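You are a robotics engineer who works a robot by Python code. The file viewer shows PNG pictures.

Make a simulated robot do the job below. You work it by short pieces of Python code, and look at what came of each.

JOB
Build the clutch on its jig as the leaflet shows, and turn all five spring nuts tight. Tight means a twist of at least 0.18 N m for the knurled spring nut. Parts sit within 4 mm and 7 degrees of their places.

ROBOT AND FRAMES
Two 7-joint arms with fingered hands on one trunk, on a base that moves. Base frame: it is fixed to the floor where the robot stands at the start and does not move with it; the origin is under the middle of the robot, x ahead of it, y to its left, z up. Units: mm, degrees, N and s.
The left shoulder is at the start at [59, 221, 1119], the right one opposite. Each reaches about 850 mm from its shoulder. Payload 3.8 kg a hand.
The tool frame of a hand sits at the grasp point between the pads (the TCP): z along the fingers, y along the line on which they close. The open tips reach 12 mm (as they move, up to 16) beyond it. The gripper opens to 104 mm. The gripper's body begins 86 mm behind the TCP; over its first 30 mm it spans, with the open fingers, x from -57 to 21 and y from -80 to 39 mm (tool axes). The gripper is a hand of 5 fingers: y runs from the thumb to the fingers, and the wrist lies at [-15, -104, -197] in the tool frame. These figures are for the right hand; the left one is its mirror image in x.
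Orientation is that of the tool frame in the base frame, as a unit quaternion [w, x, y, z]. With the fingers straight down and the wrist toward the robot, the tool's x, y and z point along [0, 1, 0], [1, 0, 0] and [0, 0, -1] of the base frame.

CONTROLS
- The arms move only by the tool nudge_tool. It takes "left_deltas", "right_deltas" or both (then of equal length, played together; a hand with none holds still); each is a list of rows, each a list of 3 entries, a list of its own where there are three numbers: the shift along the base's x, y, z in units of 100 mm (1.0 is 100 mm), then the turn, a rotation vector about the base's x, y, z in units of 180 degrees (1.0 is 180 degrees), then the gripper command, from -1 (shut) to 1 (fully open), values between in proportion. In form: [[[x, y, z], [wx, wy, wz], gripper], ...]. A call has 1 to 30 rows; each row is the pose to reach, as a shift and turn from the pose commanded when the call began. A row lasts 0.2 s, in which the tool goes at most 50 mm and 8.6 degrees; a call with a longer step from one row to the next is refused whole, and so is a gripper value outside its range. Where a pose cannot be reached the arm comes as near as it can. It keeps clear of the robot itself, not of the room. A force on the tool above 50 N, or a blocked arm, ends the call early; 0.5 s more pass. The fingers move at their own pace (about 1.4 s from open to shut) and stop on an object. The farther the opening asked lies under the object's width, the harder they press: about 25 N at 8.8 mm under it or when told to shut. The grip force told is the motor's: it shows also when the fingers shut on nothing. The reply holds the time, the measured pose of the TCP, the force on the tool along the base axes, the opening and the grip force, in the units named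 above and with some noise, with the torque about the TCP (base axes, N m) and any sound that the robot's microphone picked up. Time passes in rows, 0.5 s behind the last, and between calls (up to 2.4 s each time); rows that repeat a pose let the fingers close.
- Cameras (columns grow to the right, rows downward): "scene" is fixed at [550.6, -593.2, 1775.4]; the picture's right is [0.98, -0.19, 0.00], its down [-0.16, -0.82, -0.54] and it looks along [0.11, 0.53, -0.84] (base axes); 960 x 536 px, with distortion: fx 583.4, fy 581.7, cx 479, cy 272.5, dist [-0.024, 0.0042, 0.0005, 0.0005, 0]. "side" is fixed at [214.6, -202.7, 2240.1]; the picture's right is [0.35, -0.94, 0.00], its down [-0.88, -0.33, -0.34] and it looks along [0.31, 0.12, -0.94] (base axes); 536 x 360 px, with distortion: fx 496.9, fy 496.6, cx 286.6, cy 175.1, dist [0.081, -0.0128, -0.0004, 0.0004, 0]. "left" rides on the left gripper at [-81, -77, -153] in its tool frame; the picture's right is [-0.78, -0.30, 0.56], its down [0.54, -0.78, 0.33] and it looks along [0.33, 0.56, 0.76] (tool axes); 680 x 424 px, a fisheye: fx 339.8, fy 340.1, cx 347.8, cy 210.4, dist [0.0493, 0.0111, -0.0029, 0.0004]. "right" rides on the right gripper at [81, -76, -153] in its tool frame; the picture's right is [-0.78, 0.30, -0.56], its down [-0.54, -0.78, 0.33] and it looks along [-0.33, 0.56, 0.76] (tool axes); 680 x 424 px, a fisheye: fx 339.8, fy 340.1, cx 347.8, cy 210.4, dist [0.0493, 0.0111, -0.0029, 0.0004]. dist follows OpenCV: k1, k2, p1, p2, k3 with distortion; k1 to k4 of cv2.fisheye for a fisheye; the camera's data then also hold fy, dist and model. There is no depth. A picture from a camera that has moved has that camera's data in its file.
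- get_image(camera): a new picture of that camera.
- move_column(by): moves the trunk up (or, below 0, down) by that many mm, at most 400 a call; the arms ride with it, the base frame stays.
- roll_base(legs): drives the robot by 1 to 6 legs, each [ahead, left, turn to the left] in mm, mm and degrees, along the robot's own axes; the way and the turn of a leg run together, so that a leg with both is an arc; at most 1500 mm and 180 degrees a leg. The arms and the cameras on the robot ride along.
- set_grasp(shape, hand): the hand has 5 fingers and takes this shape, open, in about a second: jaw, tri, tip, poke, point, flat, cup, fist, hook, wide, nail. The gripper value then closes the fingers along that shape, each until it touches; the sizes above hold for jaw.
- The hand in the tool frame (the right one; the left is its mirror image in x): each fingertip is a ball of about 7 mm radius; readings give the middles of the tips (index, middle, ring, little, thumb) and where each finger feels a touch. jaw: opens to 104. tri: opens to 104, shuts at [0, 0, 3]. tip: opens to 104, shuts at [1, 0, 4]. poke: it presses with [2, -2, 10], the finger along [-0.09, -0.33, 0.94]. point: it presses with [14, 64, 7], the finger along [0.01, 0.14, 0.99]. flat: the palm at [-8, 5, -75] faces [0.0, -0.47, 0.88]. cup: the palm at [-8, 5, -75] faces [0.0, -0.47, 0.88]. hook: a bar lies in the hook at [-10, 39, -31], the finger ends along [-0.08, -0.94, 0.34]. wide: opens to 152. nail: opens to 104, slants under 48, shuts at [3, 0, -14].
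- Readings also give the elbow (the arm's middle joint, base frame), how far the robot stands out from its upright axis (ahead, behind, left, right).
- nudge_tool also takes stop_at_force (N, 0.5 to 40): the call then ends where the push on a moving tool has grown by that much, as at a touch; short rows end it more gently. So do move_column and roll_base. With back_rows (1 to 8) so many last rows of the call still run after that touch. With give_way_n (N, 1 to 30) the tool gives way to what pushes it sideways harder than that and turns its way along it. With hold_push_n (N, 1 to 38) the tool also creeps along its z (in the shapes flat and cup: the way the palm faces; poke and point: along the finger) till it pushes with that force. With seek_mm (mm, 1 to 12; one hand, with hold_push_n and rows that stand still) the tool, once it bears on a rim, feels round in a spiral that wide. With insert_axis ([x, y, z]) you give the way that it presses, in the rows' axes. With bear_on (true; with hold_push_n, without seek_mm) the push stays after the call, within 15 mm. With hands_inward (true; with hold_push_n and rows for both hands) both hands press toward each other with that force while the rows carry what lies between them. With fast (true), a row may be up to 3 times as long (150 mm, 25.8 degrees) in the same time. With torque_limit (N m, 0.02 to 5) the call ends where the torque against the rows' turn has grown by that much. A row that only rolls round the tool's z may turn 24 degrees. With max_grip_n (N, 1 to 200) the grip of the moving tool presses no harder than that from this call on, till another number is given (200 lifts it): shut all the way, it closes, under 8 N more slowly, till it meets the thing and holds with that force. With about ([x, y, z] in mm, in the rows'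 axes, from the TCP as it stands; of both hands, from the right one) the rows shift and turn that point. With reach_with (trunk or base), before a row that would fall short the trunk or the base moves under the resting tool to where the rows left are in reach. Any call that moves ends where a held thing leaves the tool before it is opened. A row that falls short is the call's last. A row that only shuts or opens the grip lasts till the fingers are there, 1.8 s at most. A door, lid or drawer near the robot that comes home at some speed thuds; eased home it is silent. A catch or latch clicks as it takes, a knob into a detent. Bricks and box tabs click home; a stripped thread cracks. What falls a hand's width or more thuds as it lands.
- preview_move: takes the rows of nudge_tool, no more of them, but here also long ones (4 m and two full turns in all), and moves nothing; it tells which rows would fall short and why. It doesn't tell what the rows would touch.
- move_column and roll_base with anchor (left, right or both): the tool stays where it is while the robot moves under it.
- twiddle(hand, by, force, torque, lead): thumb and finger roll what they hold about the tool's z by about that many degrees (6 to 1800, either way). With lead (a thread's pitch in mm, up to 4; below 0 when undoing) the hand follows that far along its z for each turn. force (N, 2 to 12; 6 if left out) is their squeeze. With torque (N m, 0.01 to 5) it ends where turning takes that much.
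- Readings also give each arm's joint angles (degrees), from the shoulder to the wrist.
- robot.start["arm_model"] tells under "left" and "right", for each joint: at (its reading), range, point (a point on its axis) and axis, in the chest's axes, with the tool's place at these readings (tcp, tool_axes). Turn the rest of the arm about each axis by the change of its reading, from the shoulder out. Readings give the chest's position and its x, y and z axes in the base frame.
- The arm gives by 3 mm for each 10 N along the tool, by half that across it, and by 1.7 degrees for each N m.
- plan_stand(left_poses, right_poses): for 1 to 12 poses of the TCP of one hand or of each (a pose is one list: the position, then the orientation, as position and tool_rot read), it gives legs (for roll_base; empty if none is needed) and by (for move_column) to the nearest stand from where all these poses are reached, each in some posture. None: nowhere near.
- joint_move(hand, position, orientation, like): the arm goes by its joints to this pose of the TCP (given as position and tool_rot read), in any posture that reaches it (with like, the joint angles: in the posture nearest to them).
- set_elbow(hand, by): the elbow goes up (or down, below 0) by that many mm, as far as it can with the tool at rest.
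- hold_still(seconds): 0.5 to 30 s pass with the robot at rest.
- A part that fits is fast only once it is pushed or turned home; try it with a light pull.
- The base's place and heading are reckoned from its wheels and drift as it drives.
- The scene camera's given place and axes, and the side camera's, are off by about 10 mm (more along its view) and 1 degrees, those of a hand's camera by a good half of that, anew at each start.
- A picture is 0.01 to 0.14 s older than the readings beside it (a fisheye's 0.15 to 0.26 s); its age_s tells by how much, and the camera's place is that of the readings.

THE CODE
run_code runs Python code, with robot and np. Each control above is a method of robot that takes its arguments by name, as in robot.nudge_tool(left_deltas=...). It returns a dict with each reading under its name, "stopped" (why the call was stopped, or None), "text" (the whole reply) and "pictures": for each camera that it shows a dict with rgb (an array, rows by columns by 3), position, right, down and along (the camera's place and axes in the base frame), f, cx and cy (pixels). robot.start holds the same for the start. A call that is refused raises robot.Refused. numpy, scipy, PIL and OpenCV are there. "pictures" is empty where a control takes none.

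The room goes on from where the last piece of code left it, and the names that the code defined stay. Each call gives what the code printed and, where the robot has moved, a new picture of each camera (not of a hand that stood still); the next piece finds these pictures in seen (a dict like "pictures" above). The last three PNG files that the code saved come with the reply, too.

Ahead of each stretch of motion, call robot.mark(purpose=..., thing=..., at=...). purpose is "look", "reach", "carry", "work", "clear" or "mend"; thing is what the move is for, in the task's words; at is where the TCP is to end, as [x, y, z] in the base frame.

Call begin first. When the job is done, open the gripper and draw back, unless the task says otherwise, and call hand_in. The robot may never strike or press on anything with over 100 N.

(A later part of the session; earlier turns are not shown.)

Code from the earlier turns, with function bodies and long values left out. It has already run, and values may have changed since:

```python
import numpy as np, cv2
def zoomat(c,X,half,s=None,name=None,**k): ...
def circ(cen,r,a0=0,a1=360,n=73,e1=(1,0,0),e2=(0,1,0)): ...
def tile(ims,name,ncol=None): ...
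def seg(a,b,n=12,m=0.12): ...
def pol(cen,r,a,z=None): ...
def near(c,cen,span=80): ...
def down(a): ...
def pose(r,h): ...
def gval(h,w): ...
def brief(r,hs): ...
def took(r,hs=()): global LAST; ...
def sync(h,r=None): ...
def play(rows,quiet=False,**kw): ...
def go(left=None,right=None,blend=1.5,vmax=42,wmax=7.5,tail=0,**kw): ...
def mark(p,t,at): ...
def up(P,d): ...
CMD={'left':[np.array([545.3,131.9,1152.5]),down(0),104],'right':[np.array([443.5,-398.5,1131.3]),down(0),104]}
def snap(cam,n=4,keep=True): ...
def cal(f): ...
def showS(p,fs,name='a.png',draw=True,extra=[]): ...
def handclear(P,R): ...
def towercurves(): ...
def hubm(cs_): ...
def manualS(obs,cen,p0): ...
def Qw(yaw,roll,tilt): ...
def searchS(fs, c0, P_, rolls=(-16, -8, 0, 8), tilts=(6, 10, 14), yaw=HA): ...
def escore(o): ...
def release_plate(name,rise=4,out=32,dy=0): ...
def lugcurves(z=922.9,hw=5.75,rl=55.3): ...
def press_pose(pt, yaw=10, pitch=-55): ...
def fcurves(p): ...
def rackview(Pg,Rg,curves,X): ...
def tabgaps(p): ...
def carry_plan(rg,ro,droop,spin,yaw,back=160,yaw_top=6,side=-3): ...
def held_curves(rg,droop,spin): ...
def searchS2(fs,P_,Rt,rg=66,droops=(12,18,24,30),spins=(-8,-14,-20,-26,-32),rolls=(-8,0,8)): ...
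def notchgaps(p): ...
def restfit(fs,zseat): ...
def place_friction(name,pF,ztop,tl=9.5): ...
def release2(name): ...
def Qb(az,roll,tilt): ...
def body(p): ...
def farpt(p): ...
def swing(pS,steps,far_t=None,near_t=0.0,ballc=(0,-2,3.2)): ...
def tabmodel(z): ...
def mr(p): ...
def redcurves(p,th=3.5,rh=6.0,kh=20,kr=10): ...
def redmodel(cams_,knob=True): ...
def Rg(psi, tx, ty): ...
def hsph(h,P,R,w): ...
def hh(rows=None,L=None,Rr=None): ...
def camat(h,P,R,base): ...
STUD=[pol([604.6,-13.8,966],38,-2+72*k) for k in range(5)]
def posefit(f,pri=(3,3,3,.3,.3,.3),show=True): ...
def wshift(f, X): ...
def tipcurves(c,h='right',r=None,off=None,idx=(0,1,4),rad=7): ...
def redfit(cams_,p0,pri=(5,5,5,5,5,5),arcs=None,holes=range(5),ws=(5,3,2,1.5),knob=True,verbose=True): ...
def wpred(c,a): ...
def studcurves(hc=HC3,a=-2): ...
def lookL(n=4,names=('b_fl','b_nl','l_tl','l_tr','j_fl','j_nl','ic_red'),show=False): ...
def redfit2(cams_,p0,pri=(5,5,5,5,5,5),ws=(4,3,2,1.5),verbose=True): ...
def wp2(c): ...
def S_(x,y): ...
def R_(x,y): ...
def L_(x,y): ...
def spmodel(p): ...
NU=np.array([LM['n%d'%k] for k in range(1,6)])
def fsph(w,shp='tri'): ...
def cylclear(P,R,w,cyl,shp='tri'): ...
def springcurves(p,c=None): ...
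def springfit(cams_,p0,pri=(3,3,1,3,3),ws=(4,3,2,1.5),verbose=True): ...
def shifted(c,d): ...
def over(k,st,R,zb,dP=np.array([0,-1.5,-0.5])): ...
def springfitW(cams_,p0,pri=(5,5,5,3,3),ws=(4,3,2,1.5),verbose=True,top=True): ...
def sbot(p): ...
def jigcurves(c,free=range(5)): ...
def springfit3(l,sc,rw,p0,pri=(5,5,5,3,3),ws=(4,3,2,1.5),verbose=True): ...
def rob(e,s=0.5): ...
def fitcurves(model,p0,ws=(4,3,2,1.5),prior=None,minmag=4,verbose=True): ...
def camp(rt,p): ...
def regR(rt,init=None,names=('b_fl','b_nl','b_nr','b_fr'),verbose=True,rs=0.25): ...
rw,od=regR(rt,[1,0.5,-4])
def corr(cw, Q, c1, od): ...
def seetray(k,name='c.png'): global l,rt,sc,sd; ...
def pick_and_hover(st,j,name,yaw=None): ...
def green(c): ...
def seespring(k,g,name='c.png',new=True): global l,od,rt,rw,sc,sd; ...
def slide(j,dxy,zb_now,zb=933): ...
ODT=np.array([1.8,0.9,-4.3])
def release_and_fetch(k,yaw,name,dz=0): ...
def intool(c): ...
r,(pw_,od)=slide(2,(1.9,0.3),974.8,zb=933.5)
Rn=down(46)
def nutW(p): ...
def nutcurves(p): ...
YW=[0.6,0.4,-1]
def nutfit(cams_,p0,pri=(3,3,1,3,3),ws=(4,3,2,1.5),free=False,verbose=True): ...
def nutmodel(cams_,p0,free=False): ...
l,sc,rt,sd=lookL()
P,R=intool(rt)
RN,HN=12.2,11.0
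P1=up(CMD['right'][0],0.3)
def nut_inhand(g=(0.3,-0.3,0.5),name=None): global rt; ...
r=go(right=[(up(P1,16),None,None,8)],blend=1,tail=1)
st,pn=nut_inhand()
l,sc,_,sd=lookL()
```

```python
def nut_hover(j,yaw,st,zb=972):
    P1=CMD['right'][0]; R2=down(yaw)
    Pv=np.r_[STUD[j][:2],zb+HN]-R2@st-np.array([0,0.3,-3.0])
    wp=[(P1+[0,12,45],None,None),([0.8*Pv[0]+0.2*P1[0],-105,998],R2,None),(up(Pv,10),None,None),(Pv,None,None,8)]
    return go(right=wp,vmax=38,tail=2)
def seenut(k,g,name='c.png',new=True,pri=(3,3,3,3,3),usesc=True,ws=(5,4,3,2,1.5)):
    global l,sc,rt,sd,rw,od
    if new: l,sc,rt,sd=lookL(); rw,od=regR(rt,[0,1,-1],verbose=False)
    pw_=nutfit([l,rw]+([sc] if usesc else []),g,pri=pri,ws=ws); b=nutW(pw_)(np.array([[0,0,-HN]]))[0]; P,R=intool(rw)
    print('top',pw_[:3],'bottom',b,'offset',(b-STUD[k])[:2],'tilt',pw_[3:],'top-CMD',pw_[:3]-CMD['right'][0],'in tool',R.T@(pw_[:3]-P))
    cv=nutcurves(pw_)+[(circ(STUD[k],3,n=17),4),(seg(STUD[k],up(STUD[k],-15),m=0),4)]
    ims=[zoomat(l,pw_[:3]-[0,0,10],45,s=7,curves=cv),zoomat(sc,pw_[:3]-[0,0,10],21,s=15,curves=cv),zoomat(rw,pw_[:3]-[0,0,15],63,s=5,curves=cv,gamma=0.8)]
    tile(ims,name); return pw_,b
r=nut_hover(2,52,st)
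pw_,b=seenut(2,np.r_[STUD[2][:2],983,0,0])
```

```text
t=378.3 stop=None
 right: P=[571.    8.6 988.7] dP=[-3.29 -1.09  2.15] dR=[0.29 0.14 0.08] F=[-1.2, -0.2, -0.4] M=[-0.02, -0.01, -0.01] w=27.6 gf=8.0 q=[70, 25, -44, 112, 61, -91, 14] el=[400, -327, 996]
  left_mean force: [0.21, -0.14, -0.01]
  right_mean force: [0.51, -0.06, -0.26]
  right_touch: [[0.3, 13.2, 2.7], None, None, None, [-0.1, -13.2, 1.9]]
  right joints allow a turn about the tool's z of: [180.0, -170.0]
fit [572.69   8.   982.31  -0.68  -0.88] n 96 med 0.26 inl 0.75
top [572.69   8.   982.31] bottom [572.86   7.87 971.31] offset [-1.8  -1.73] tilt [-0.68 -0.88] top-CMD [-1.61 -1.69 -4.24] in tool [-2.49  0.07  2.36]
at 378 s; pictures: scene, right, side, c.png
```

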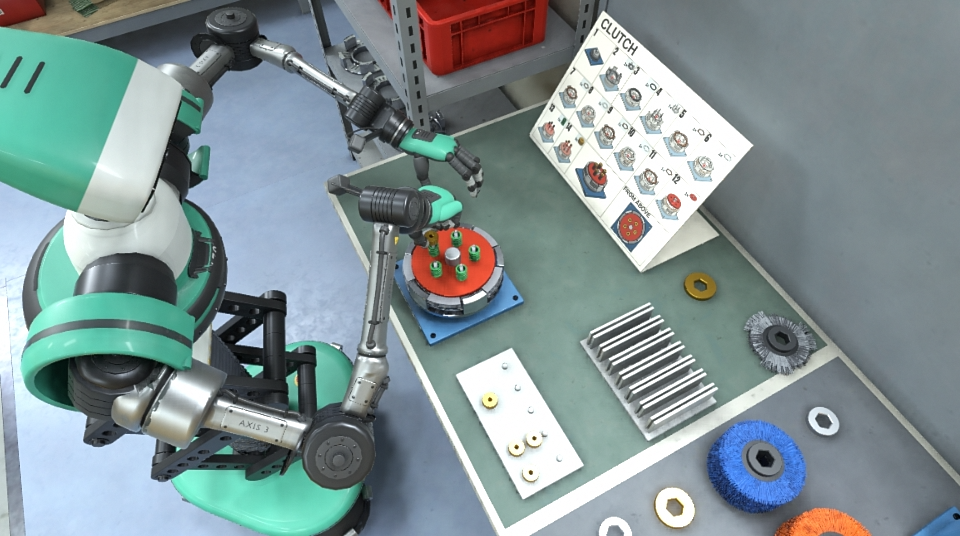

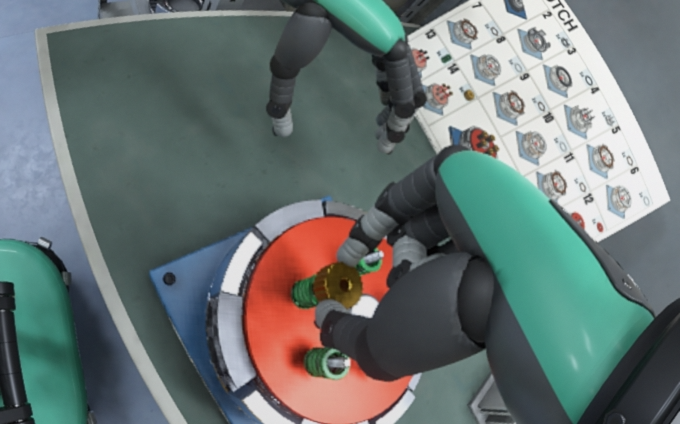

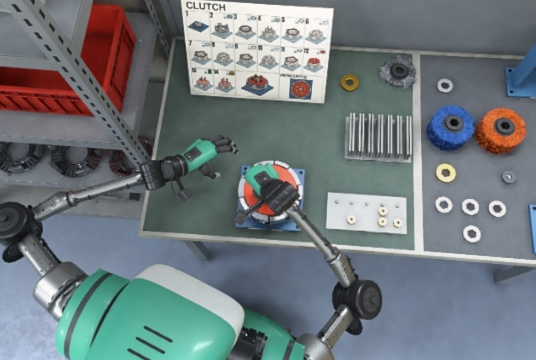

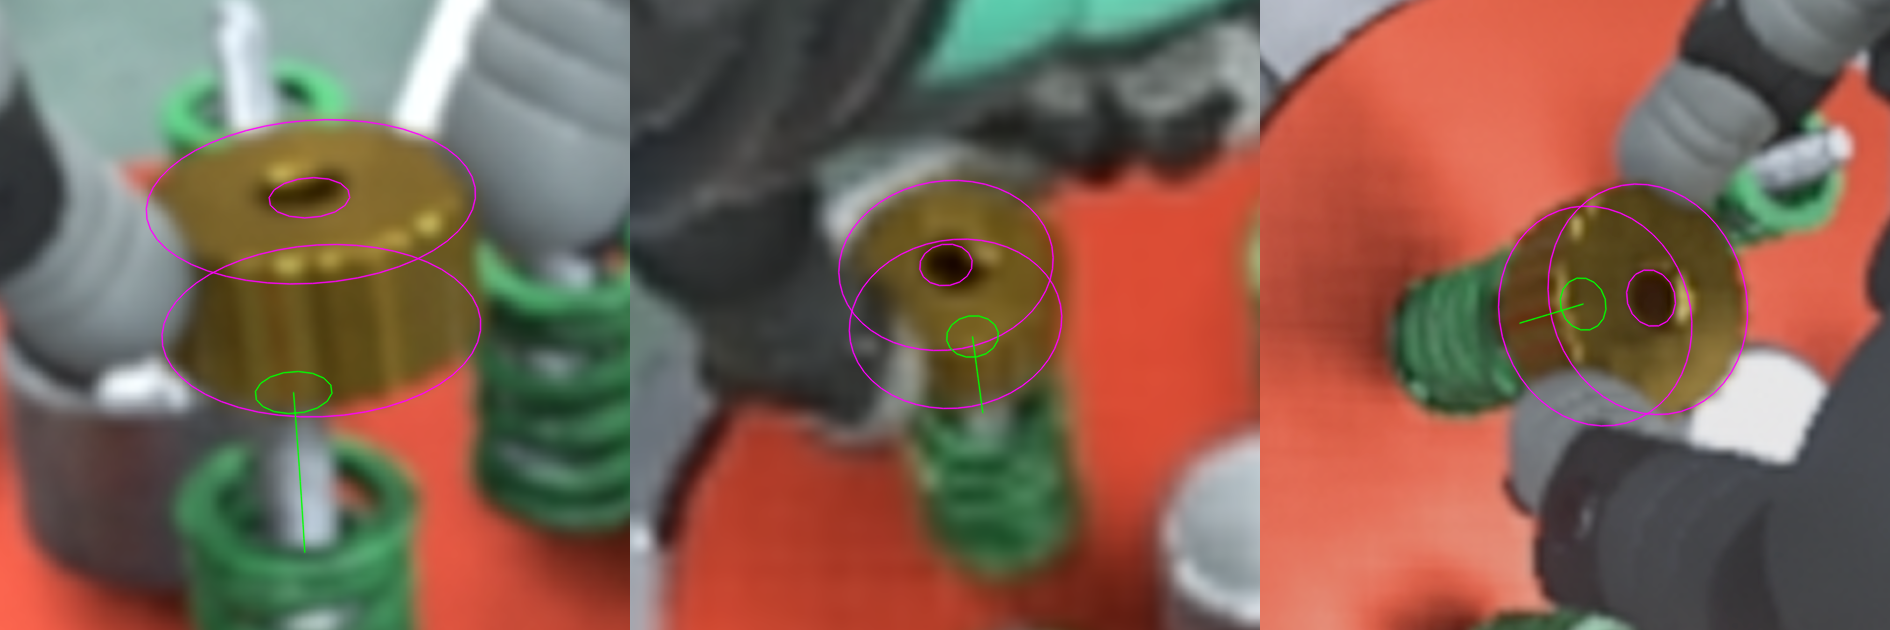

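```python
YW=[-0.15,1,-0.85]
P1=CMD['right'][0]+[1.9,1.5,0]
r=go(right=[(up(P1,-2),None,None,3),(up(P1,-10),None,None,1.5)],blend=1,stop_at_force=2)
print(r['text'][-600:])
pw_,b=seenut(2,np.r_[STUD[2][:2],976,0,0])
```

```text
t=380.4 stop=None
 right: P=[574.8  12.1 976.8] dP=[-1.39  0.91  0.25] dR=[ 0.36 -0.    0.19] F=[-0.6, -1.1, 0.2] M=[0.0, 0.01, 0.01] w=27.2 gf=8.6 q=[68, 25, -45, 111, 60, -90, 13] el=[393, -325, 987]
  right_touch: [[0.0, 11.5, 2.7], None, None, None, [-0.4, -12.8, 2.2]]
  right joints allow a turn about the tool's z of: [180.0, -170.0]
ght_fingertips: [[0.0, 16.9, 3.0], [-8.3, -1.8, -59.4], [-26.0, -4.1, -66.1], [-36.4, -4.9, -70.8], [0.3, -19.6, 1.7]]
right_touch: [[0.0, 11.5, 2.7], -, -, -, [-0.4, -12.8, 2.2]]
right_joint angles: [68.5, 24.8, -45.2, 111.1, 60.1, -89.6, 13.0]
right_elbow: [392.6, -325.3, 987.4]
right joints allow a turn about the tool's z of: [180.0, -170.0]
trunk travel left (down, up): [-197.0, 260.0]
robot x, y, heading: [91.3, -2.6, 0.2]
stands out: [606.0, 360.0, 559.0, 396.0]
chest position: [111.1, 0.4, 1121.7]
chest axes: [[0.9844, 0.0017, -0.1762], [-0.0018, 1.0, -0.0001], [0.1762, 0.0004, 0.9844]]
fit [575.95  10.07 972.06   1.57   4.88] n 108 med 0.27 inl 0.78
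top [575.95  10.07 972.06] bottom [575.01  10.37 961.11] offset [0.36 0.77] tilt [1.57 4.88] top-CMD [-0.24 -1.12 -4.49] in tool [-2.82  0.2   2.45]
at 380 s; pictures: scene, right, side, c.png
```

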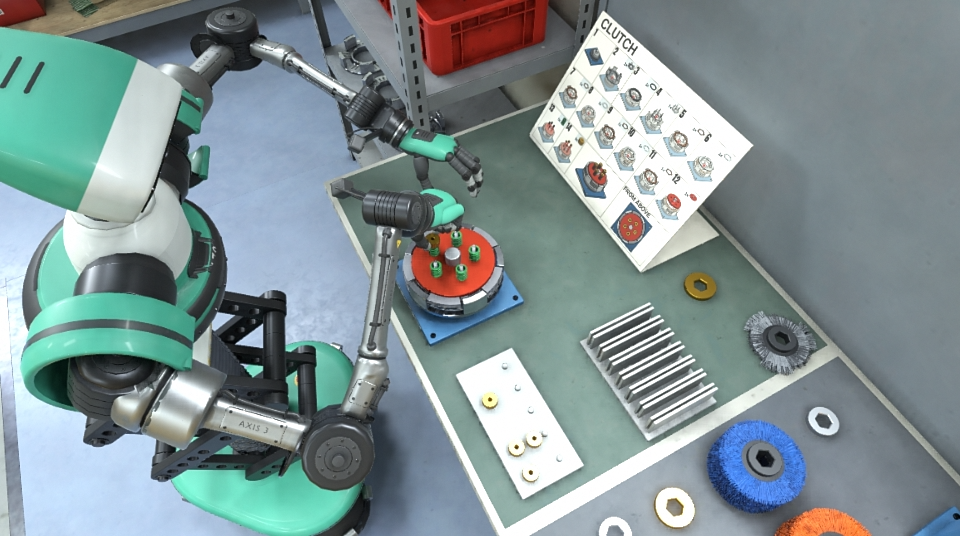

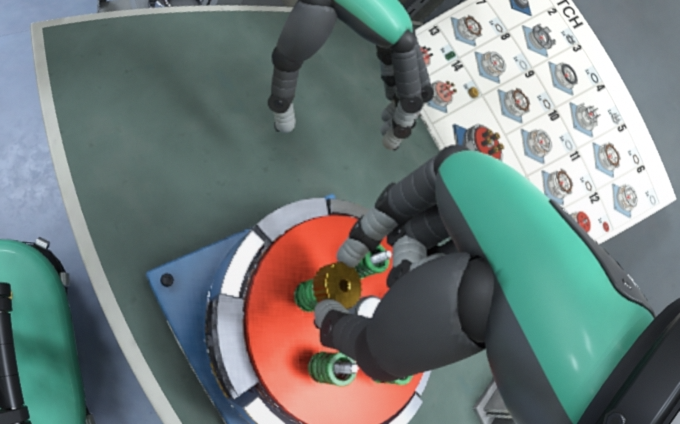

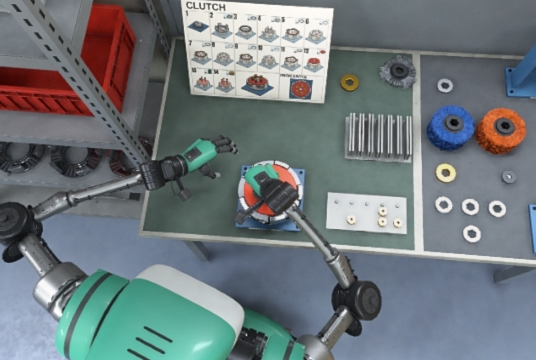

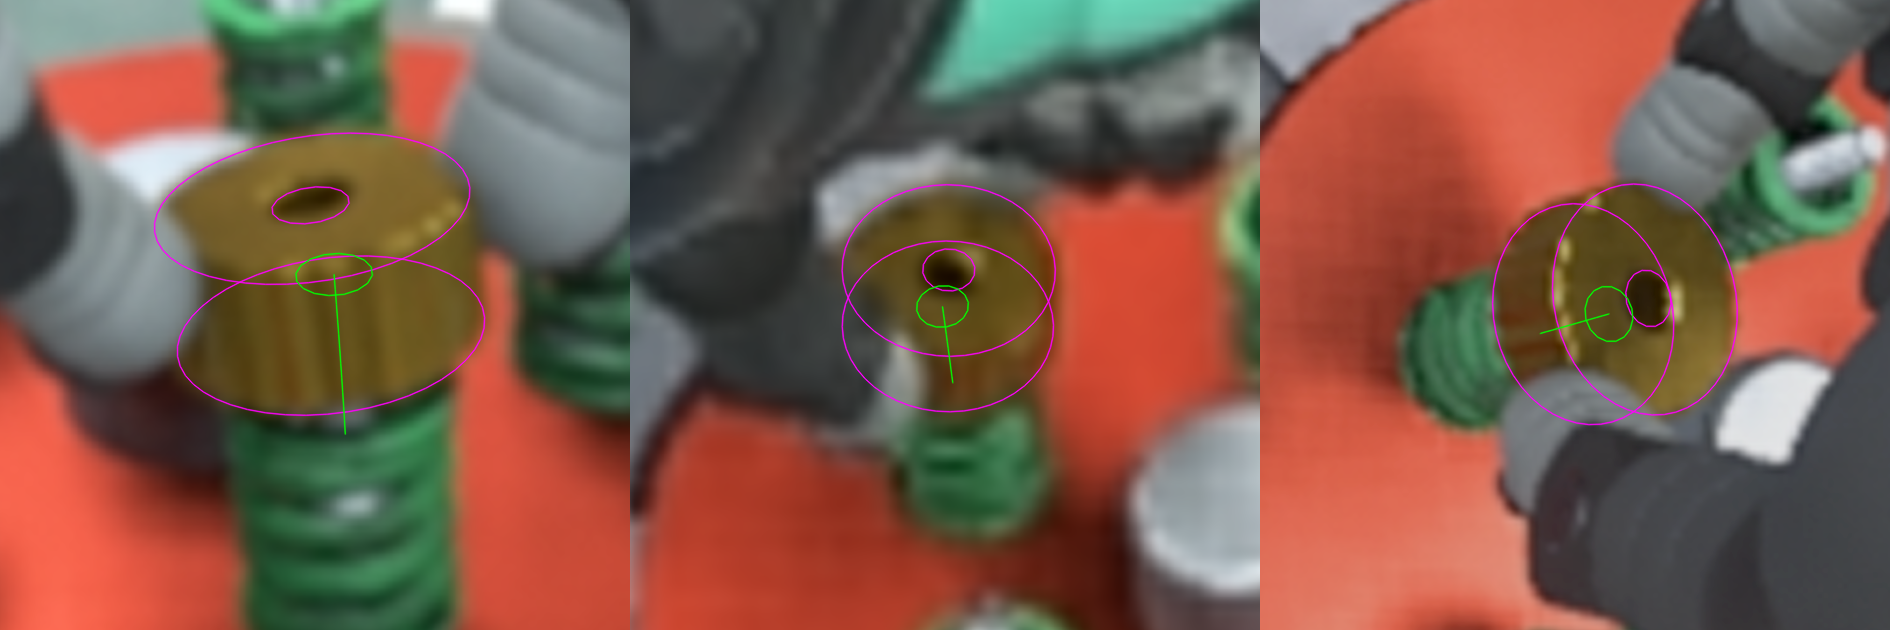

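```python
R2=CMD['right'][1]; P1=CMD['right'][0]-1.1*R2[:,1]
r=go(right=[(up(P1,-1),None,None,2),(up(P1,-9),None,None,1.3)],blend=1,stop_at_force=2)
print(r['right_fingertips'])
pw_,b=seenut(2,np.r_[STUD[2][:2],pose(r,'right')[0][2]-4.7,0,0])
```

```text
t=381.6 stop=stopped in row 4 (right hand): the force on the tool changed by as much as was asked; the commanded pose now lies on the row's line, as far along as the tool got
 right: P=[573.4  10.1 975.1] dP=[-2.12 -0.22  7.55] dR=[ 0.36 -0.    0.19] F=[-1.1, 2.6, -0.6] M=[0.05, -0.03, 0.02] w=27.1 gf=7.8 q=[68, 25, -45, 112, 60, -90, 13] el=[393, -327, 989]
  right_touch: [[-0.6, 13.0, 3.1], None, None, None, [0.2, -12.5, 2.4]]
  right joints allow a turn about the tool's z of: [180.0, -170.0]
  stopped in row 4 (right hand): the force on the tool changed by as much as was asked; the commanded pose now lies on the row's line, as far along as the tool got
[[0.0, 16.9, 3.0], [-8.3, -1.8, -59.4], [-26.0, -4.1, -66.1], [-36.4, -4.9, -70.8], [1.0, -17.7, 1.8]]
fit [574.74  10.12 970.05  -3.1   -0.59] n 98 med 0.17 inl 0.86
top [574.74  10.12 970.05] bottom [574.86   9.53 959.07] offset [ 0.2  -0.07] tilt [-3.1  -0.59] top-CMD [ 1.34  0.02 -5.05] in tool [-2.27  0.63  2.36]
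at 382 s; pictures: scene, side, c.png
```

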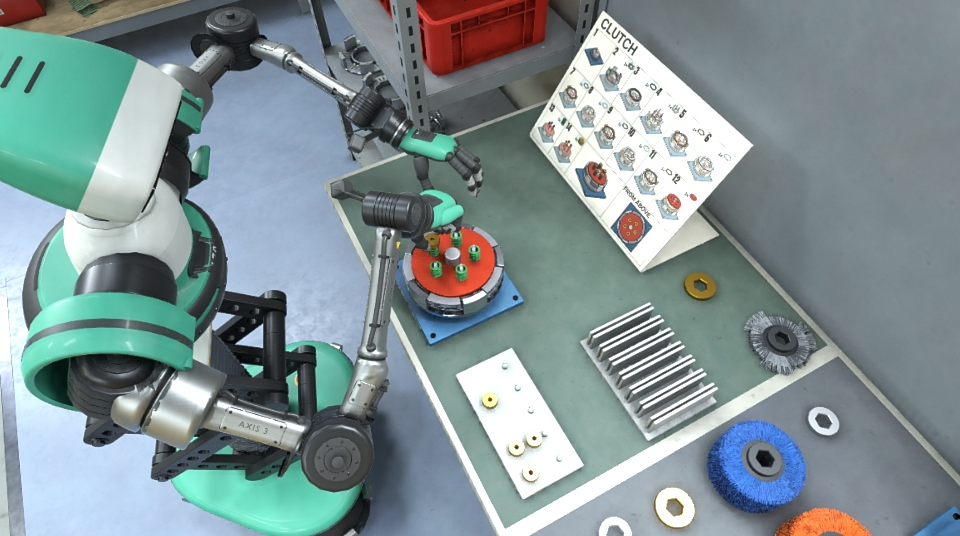

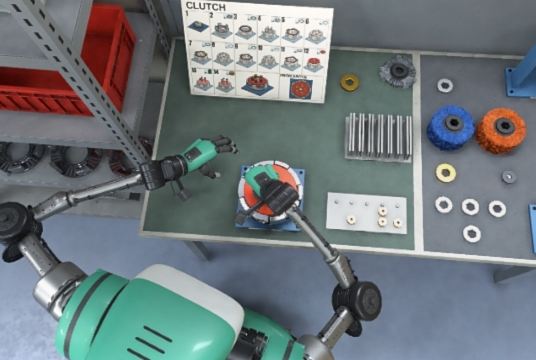

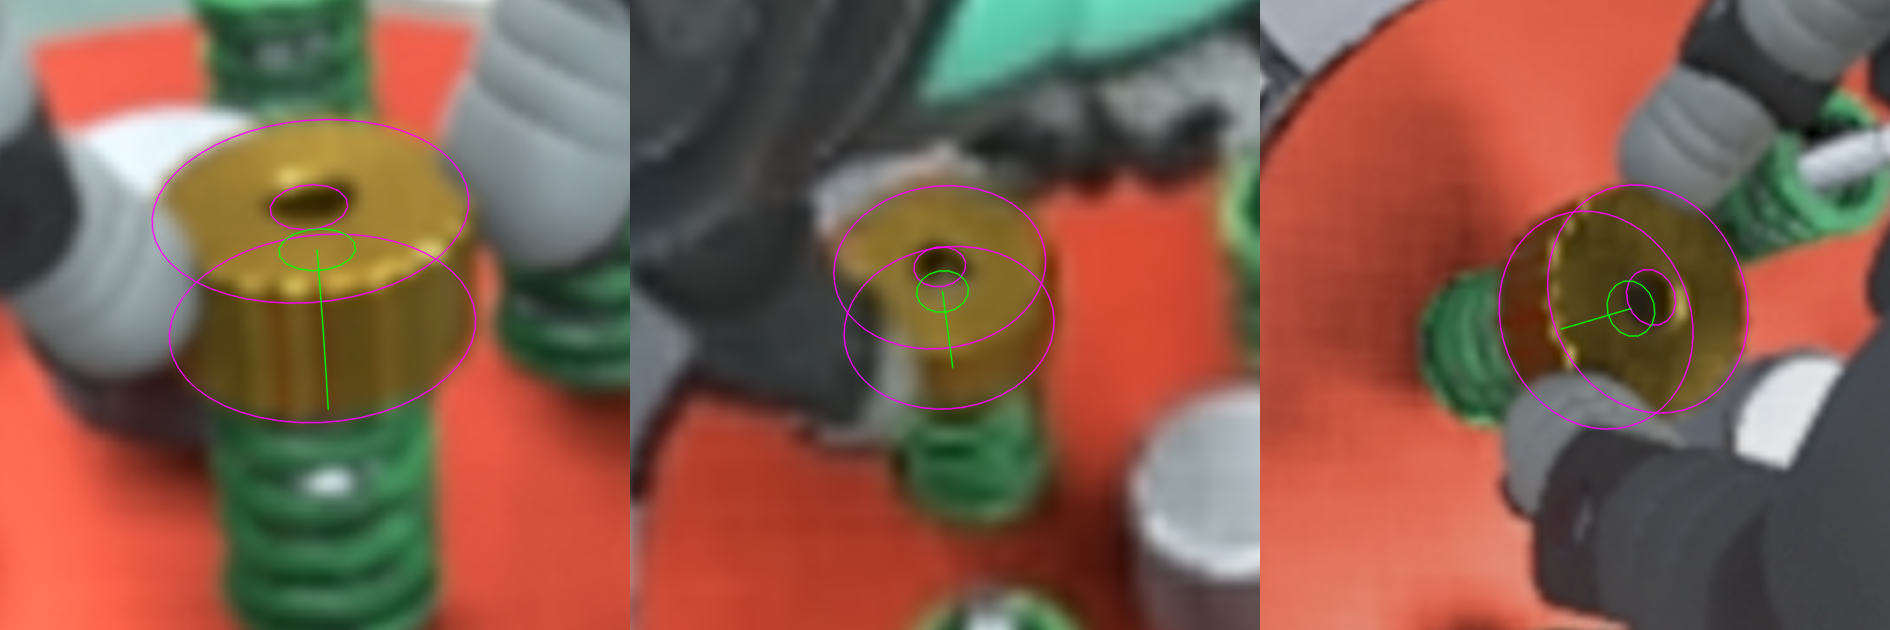

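```python
def push(n=6,f=3,gw=1,**kw):
    g=gval('right',CMD['right'][2])
    r=took(robot.nudge_tool(right_deltas=[[[0,0,0],[0,0,0],g]]*n,hold_push_n=f,**({'give_way_n':gw} if gw else {}),**kw)); brief(r,['right']); sync('right',r); return r
r=push(7,3,1)
print(r['right_fingertips'])
pw_,b=seenut(2,np.r_[STUD[2][:2],pose(r,'right')[0][2]-4.7,0,0])
```

```text
t=383.2 stop=None
 right: P=[573.   11.  974.5] dP=[-0.4  0.9 -0.6] dR=[-0.33  0.11 -0.11] F=[-0.8, -0.2, 3.8] M=[0.01, -0.05, 0.0] w=27.3 gf=8.2 q=[68, 25, -46, 111, 60, -90, 13] el=[396, -322, 989]
  left_mean force: [0.31, -0.07, -0.22]
  right_mean force: [-0.85, 1.25, 2.0]
  right_touch: [[0.3, 13.8, 3.3], None, None, None, [-0.3, -13.4, 1.7]]
  right joints allow a turn about the tool's z of: [180.0, -170.0]
[[0.0, 16.9, 3.0], [-8.3, -1.8, -59.4], [-26.0, -4.1, -66.1], [-36.4, -4.9, -70.8], [1.0, -17.7, 1.8]]
fit [574.88  10.14 969.95  -3.61  -0.64] n 98 med 0.21 inl 0.79
top [574.88  10.14 969.95] bottom [575.01   9.45 958.97] offset [ 0.35 -0.15] tilt [-3.61 -0.64] top-CMD [ 1.88 -0.86 -4.55] in tool [-2.9   0.55  1.85]
at 383 s; pictures: scene, side, c.png
```

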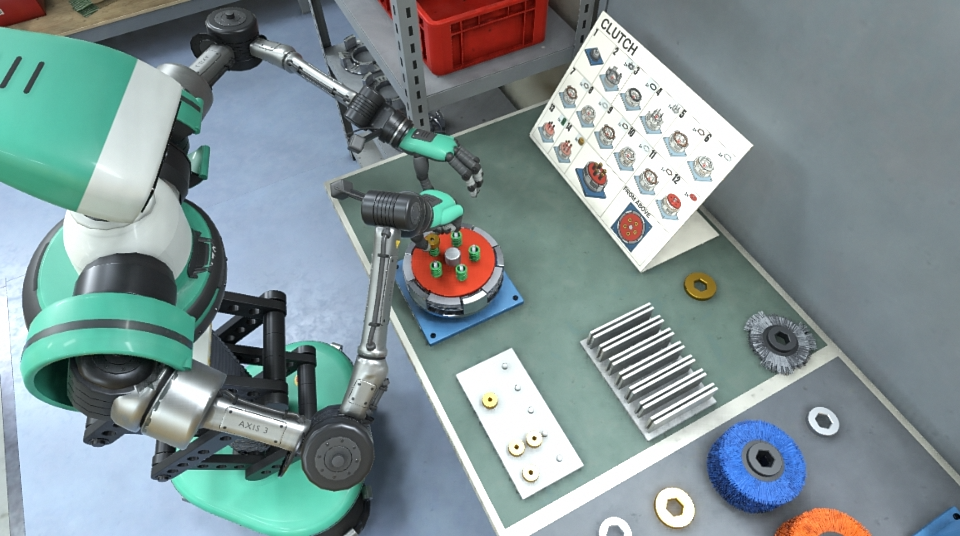

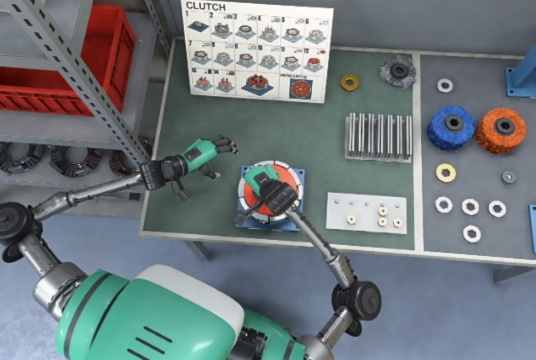

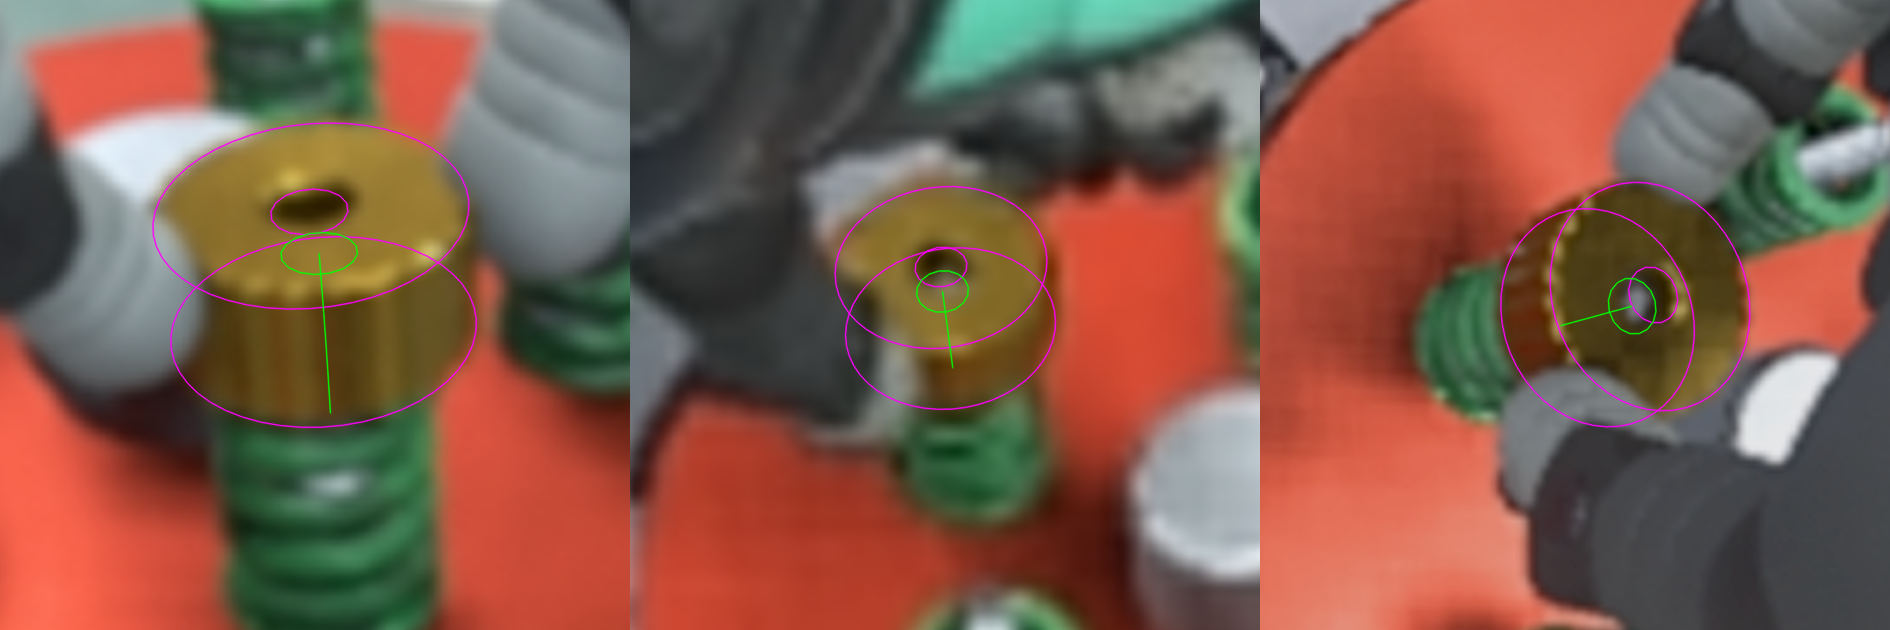

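```python
mark('work','first spring nut',up(STUD[2],0))
P0,R2,g0=CMD['right']; P1=up(P0,-2.5)
r=play({'right':[(P0,R2,31),(P0,R2,31),(P1,R2,31)]})
print(r['right_fingertips'])
r=took(robot.twiddle(hand='right',by=720,force=6,torque=0.1,lead=1.0)); brief(r,['right']); print(r['text'][:100]); print(r['right_fingertips'])
sync('right',r); CMD['right'][2]=r['right_width']
pw_,b=seenut(2,np.r_[STUD[2][:2],968,0,0],pri=(1,1,3,1,1))
```

```text
t=384.2 stop=None
 right: P=[572.7  10.1 970.6] dP=[-0.3 -0.9 -1.4] dR=[-0.11  0.04  0.  ] F=[0.8, 0.6, 1.5] M=[-0.03, -0.02, 0.01] w=29.9 gf=0.0 q=[68, 25, -46, 112, 60, -90, 13] el=[393, -324, 987]
  right joints allow a turn about the tool's z of: [180.0, -170.0]
[[-0.2, 18.9, 3.3], [-8.3, -1.8, -59.4], [-26.0, -4.1, -66.1], [-36.4, -4.9, -70.8], [1.2, -19.6, 2.4]]
t=424.2 stop=None
 right: P=[573.9  11.2 969.2] dP=[ 0.9  0.2 -2.8] dR=[-0.11  0.04  0.  ] F=[0.1, 0.3, 0.5] M=[0.04, 0.01, 0.0] w=26.5 gf=0.0 q=[68, 25, -46, 112, 59, -89, 13] el=[393, -326, 987]
  left_mean force: [0.17, 0.11, 0.18]
  right_mean force: [-0.58, 0.18, 0.23]
  fingers rolled: 717.0
  strokes: 19
clock: 424.2
left_position: [631.6, 129.0, 942.7]
left_tool_rot: [0.255, 0.811, 0.526, -0.003]
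left_
[[6.3, 20.3, 4.4], [-7.9, -3.7, -50.4], [-26.2, -7.0, -58.6], [-35.9, -6.6, -64.5], [-5.9, -20.5, 3.5]]
fit [574.46  10.25 967.87  -0.15  -0.22] n 106 med 0.19 inl 0.91
top [574.46  10.25 967.87] bottom [574.5   10.22 956.87] offset [-0.16  0.62] tilt [-0.15 -0.22] top-CMD [ 0.56 -0.95 -1.33] in tool [-2.52  0.35 -1.25]
at 424 s; pictures: scene, right, side, c.png
```

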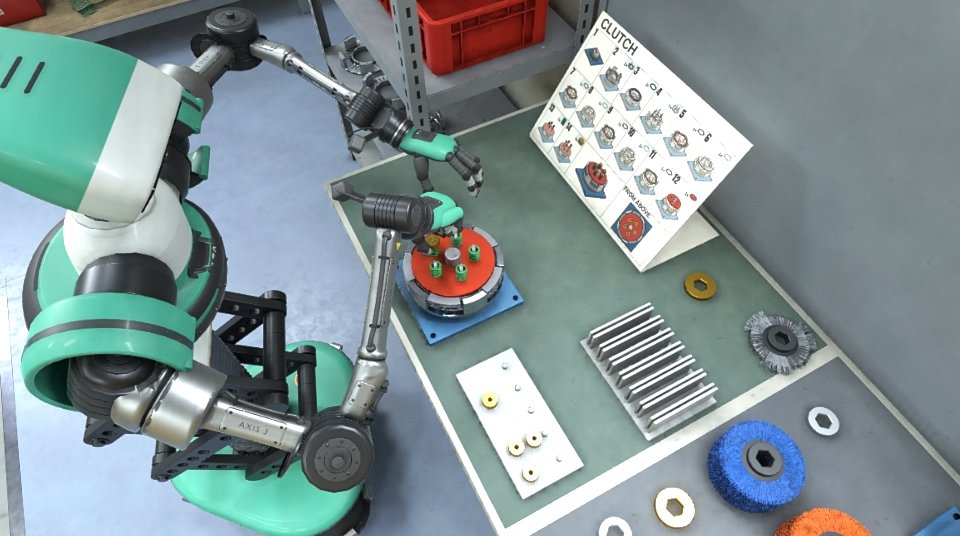

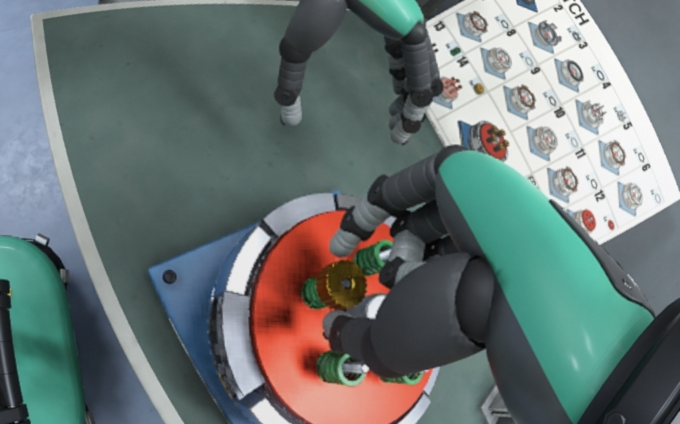

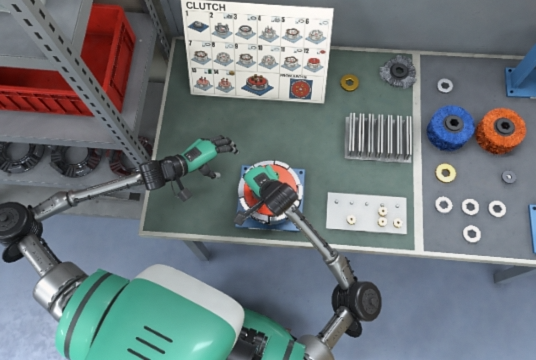

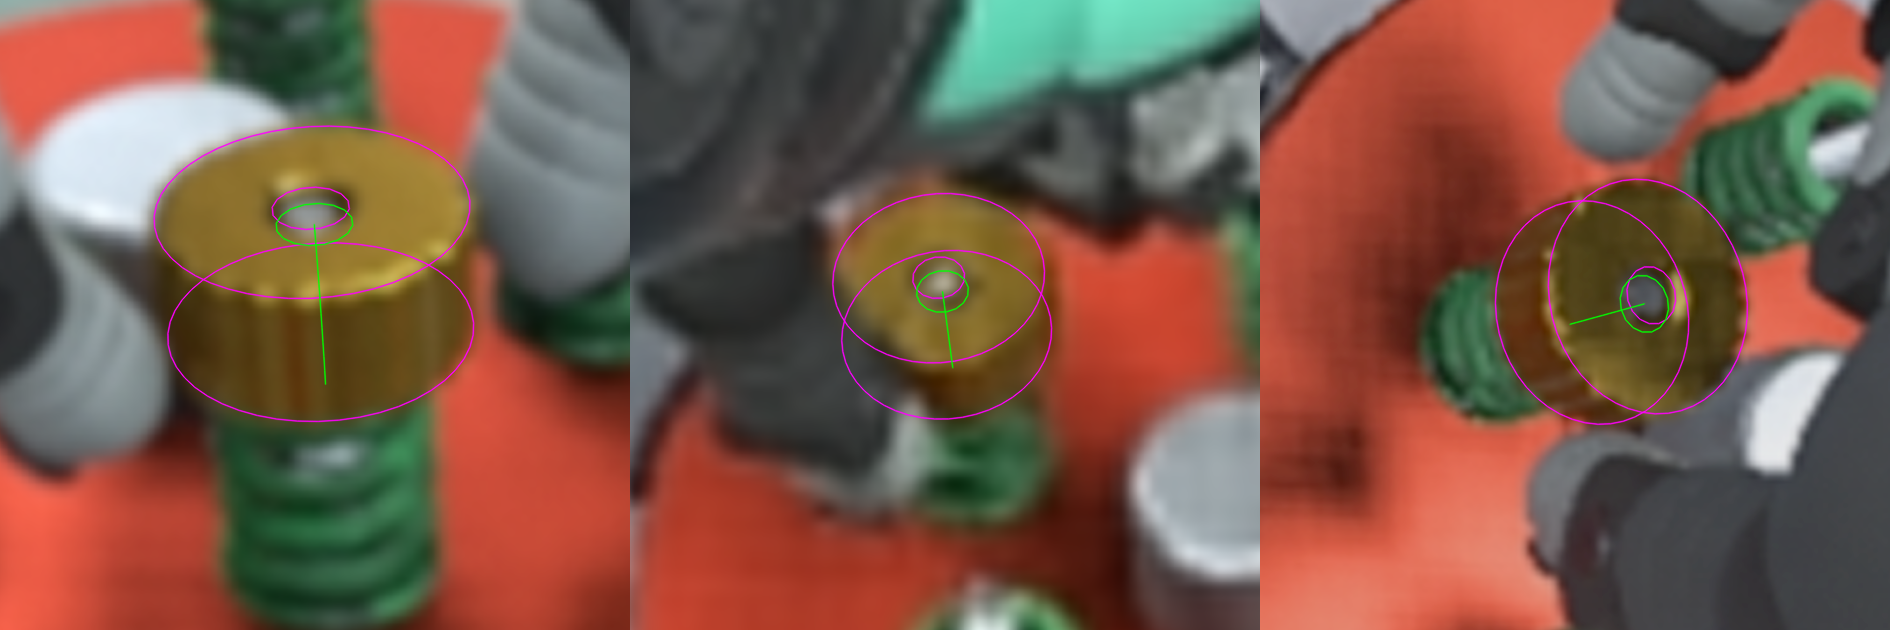

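```python
import time; t0=time.time()
def twid(by,force,torque,lead=1.0):
    r=took(robot.twiddle(hand='right',by=by,force=force,torque=torque,lead=lead)); brief(r,['right']); print(r['right_fingertips'])
    sync('right',r); CMD['right'][2]=r['right_width']; return r
r=twid(1100,6,0.1); print(r['text'][-500:])
pw_,b=seenut(2,np.r_[STUD[2][:2],pose(r,'right')[0][2]-1.3,0,0],pri=(1,1,3,1,1))
print(time.time()-t0)
```

```text
t=463.4 stop=the twist at the wrist rose to the torque asked for
 right: P=[572.8  11.1 967.3] dP=[-1.1 -0.1 -1.9] dR=[  0.32  -0.02 -35.91] F=[-0.5, 0.0, 0.4] M=[0.0, 0.01, -0.01] w=34.0 gf=0.1 q=[69, 20, -51, 116, 38, -104, 50] el=[400, -299, 984]
  left_mean force: [-0.18, -0.27, 0.08]
  right_mean force: [0.28, 0.46, -0.19]
  fingers rolled: 393.0
  strokes: 12
[[1.8, 24.2, 4.7], [-8.9, -3.7, -47.7], [-24.6, -7.7, -56.4], [-36.9, -7.7, -61.4], [-1.0, -24.7, 2.7]]
56.4], [-36.9, -7.7, -61.4], [-1.0, -24.7, 2.7]]
right_joint angles: [68.9, 20.0, -51.2, 116.0, 37.5, -103.7, 49.6]
right_elbow: [400.3, -298.7, 983.7]
trunk travel left (down, up): [-197.0, 260.0]
robot x, y, heading: [91.3, -2.6, 0.2]
stands out: [606.0, 360.0, 559.0, 364.0]
chest position: [111.4, 0.4, 1121.7]
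chest axes: [[0.9843, 0.0017, -0.1764], [-0.0017, 1.0, -0.0001], [0.1764, 0.0004, 0.9843]]
fingers rolled: 393.0
strokes: 12
stopped: the twist at the wrist rose to the torque asked for
fit [575.11  10.01 967.18  -0.5   -0.05] n 84 med 0.36 inl 0.68
top [575.11  10.01 967.18] bottom [575.12   9.92 956.18] offset [0.47 0.32] tilt [-0.5  -0.05] top-CMD [ 2.31 -1.09 -0.12] in tool [-3.02  0.78 -1.24]
118.54063439369202
at 463 s; pictures: scene, right, side, c.png
```

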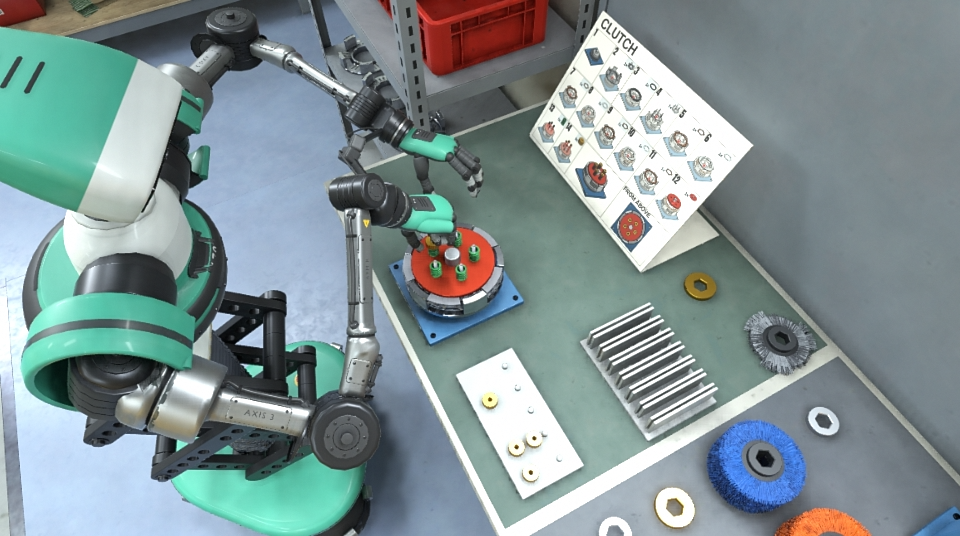

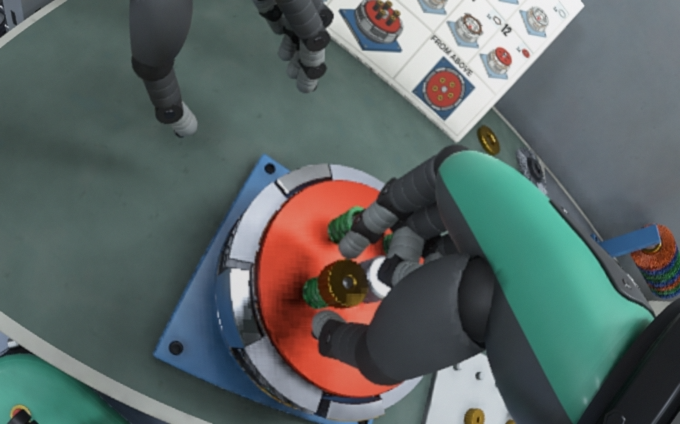

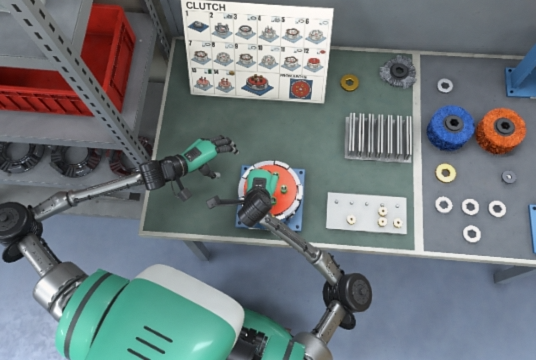

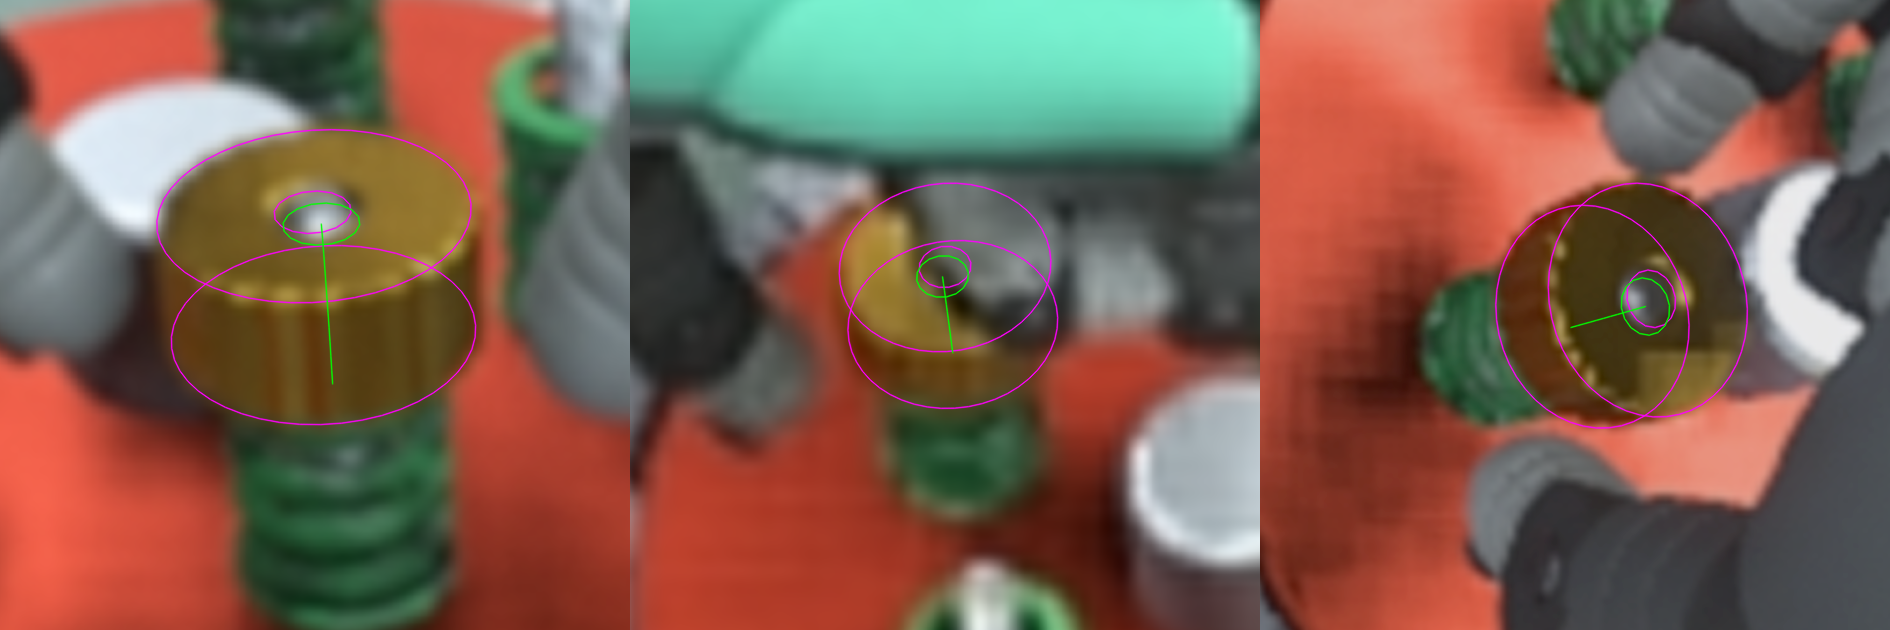

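```python
def yawof(R): return np.degrees(np.arctan2(R[1,1],R[0,1]))
P0=CMD['right'][0].copy(); R0=CMD['right'][1]; y0=yawof(R0); print(y0,[hh(Rr=[P0,down(y),30]) for y in (16,0,-10,-20,-30,-40)])
r=play({'right':[(P0,R0,24),(P0,R0,10),(P0,R0,10)]},max_grip_n=22); print(r['right_fingertips'])
def wrench(n,step,lim,g=10,**kw):
    P0,R0=CMD['right'][:2]; gv=gval('right',g)
    r=took(robot.nudge_tool(right_deltas=[[[0,0,0],[0,0,-step*(i+1)/180],gv] for i in range(n)],torque_limit=lim,**kw)); brief(r,['right']); print(r['right_fingertips'])
    sync('right',r); CMD['right'][2]=g; print('yaw',yawof(CMD['right'][1])); return r
r=wrench(14,2.5,0.24)
pw_,b=seenut(2,np.r_[STUD[2][:2],967,0,0],pri=(1,1,3,1,1),usesc=False)
```

```text
16.168458966913075 [[56], [37], [31], [32], [41], [54]]
t=465.1 stop=None
 right: P=[572.7  11.6 967.2] dP=[-0.1  0.5 -0.1] dR=[0. 0. 0.] F=[-0.3, 1.5, 0.2] M=[-0.01, -0.04, 0.06] w=22.2 gf=22.3 q=[69, 20, -51, 116, 38, -104, 50] el=[403, -297, 982]
  left_mean force: [0.15, -0.28, -0.01]
  right_mean force: [-0.03, 0.4, -0.18]
  right_touch: [[-0.7, 12.9, 3.0], None, None, None, [0.3, -11.6, 2.3]]
  right joints allow a turn about the tool's z of: [140.0, -210.0]
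[[0.8, 16.9, 3.2], [-9.1, -2.8, -57.3], [-25.4, -5.9, -62.7], [-35.7, -7.5, -68.6], [0.3, -17.2, 1.8]]
t=469.6 stop=None
 right: P=[581.2  14.4 968.4] dP=[8.4 3.3 1.1] dR=[  0.47  -0.25 -35.29] F=[13.7, 7.7, 0.2] M=[-0.02, 0.02, 0.01] w=9.7 gf=4.0 q=[88, 17, -70, 109, 44, -114, 93] el=[435, -279, 1066]
  right_touch: [[0.3, 5.6, 1.6], None, None, None, [4.2, 1.3, -0.9]]
  right joints allow a turn about the tool's z of: [110.0, -240.0]
[[0.5, 9.8, 2.7], [-8.3, -3.1, -58.9], [-25.1, -4.2, -65.5], [-37.2, -5.6, -70.5], [10.5, 5.6, -2.9]]
yaw -19.126306221420613
fit [573.21   9.64 967.95  -0.4    0.04] n 29 med 0.35 inl 0.76
top [573.21   9.64 967.95] bottom [573.21   9.56 956.95] offset [-1.45 -0.03] tilt [-0.4   0.04] top-CMD [-7.99 -4.76 -0.45] in tool [-7.47 -5.77 -1.6 ]
at 470 s; pictures: scene, right, side, c.png
```

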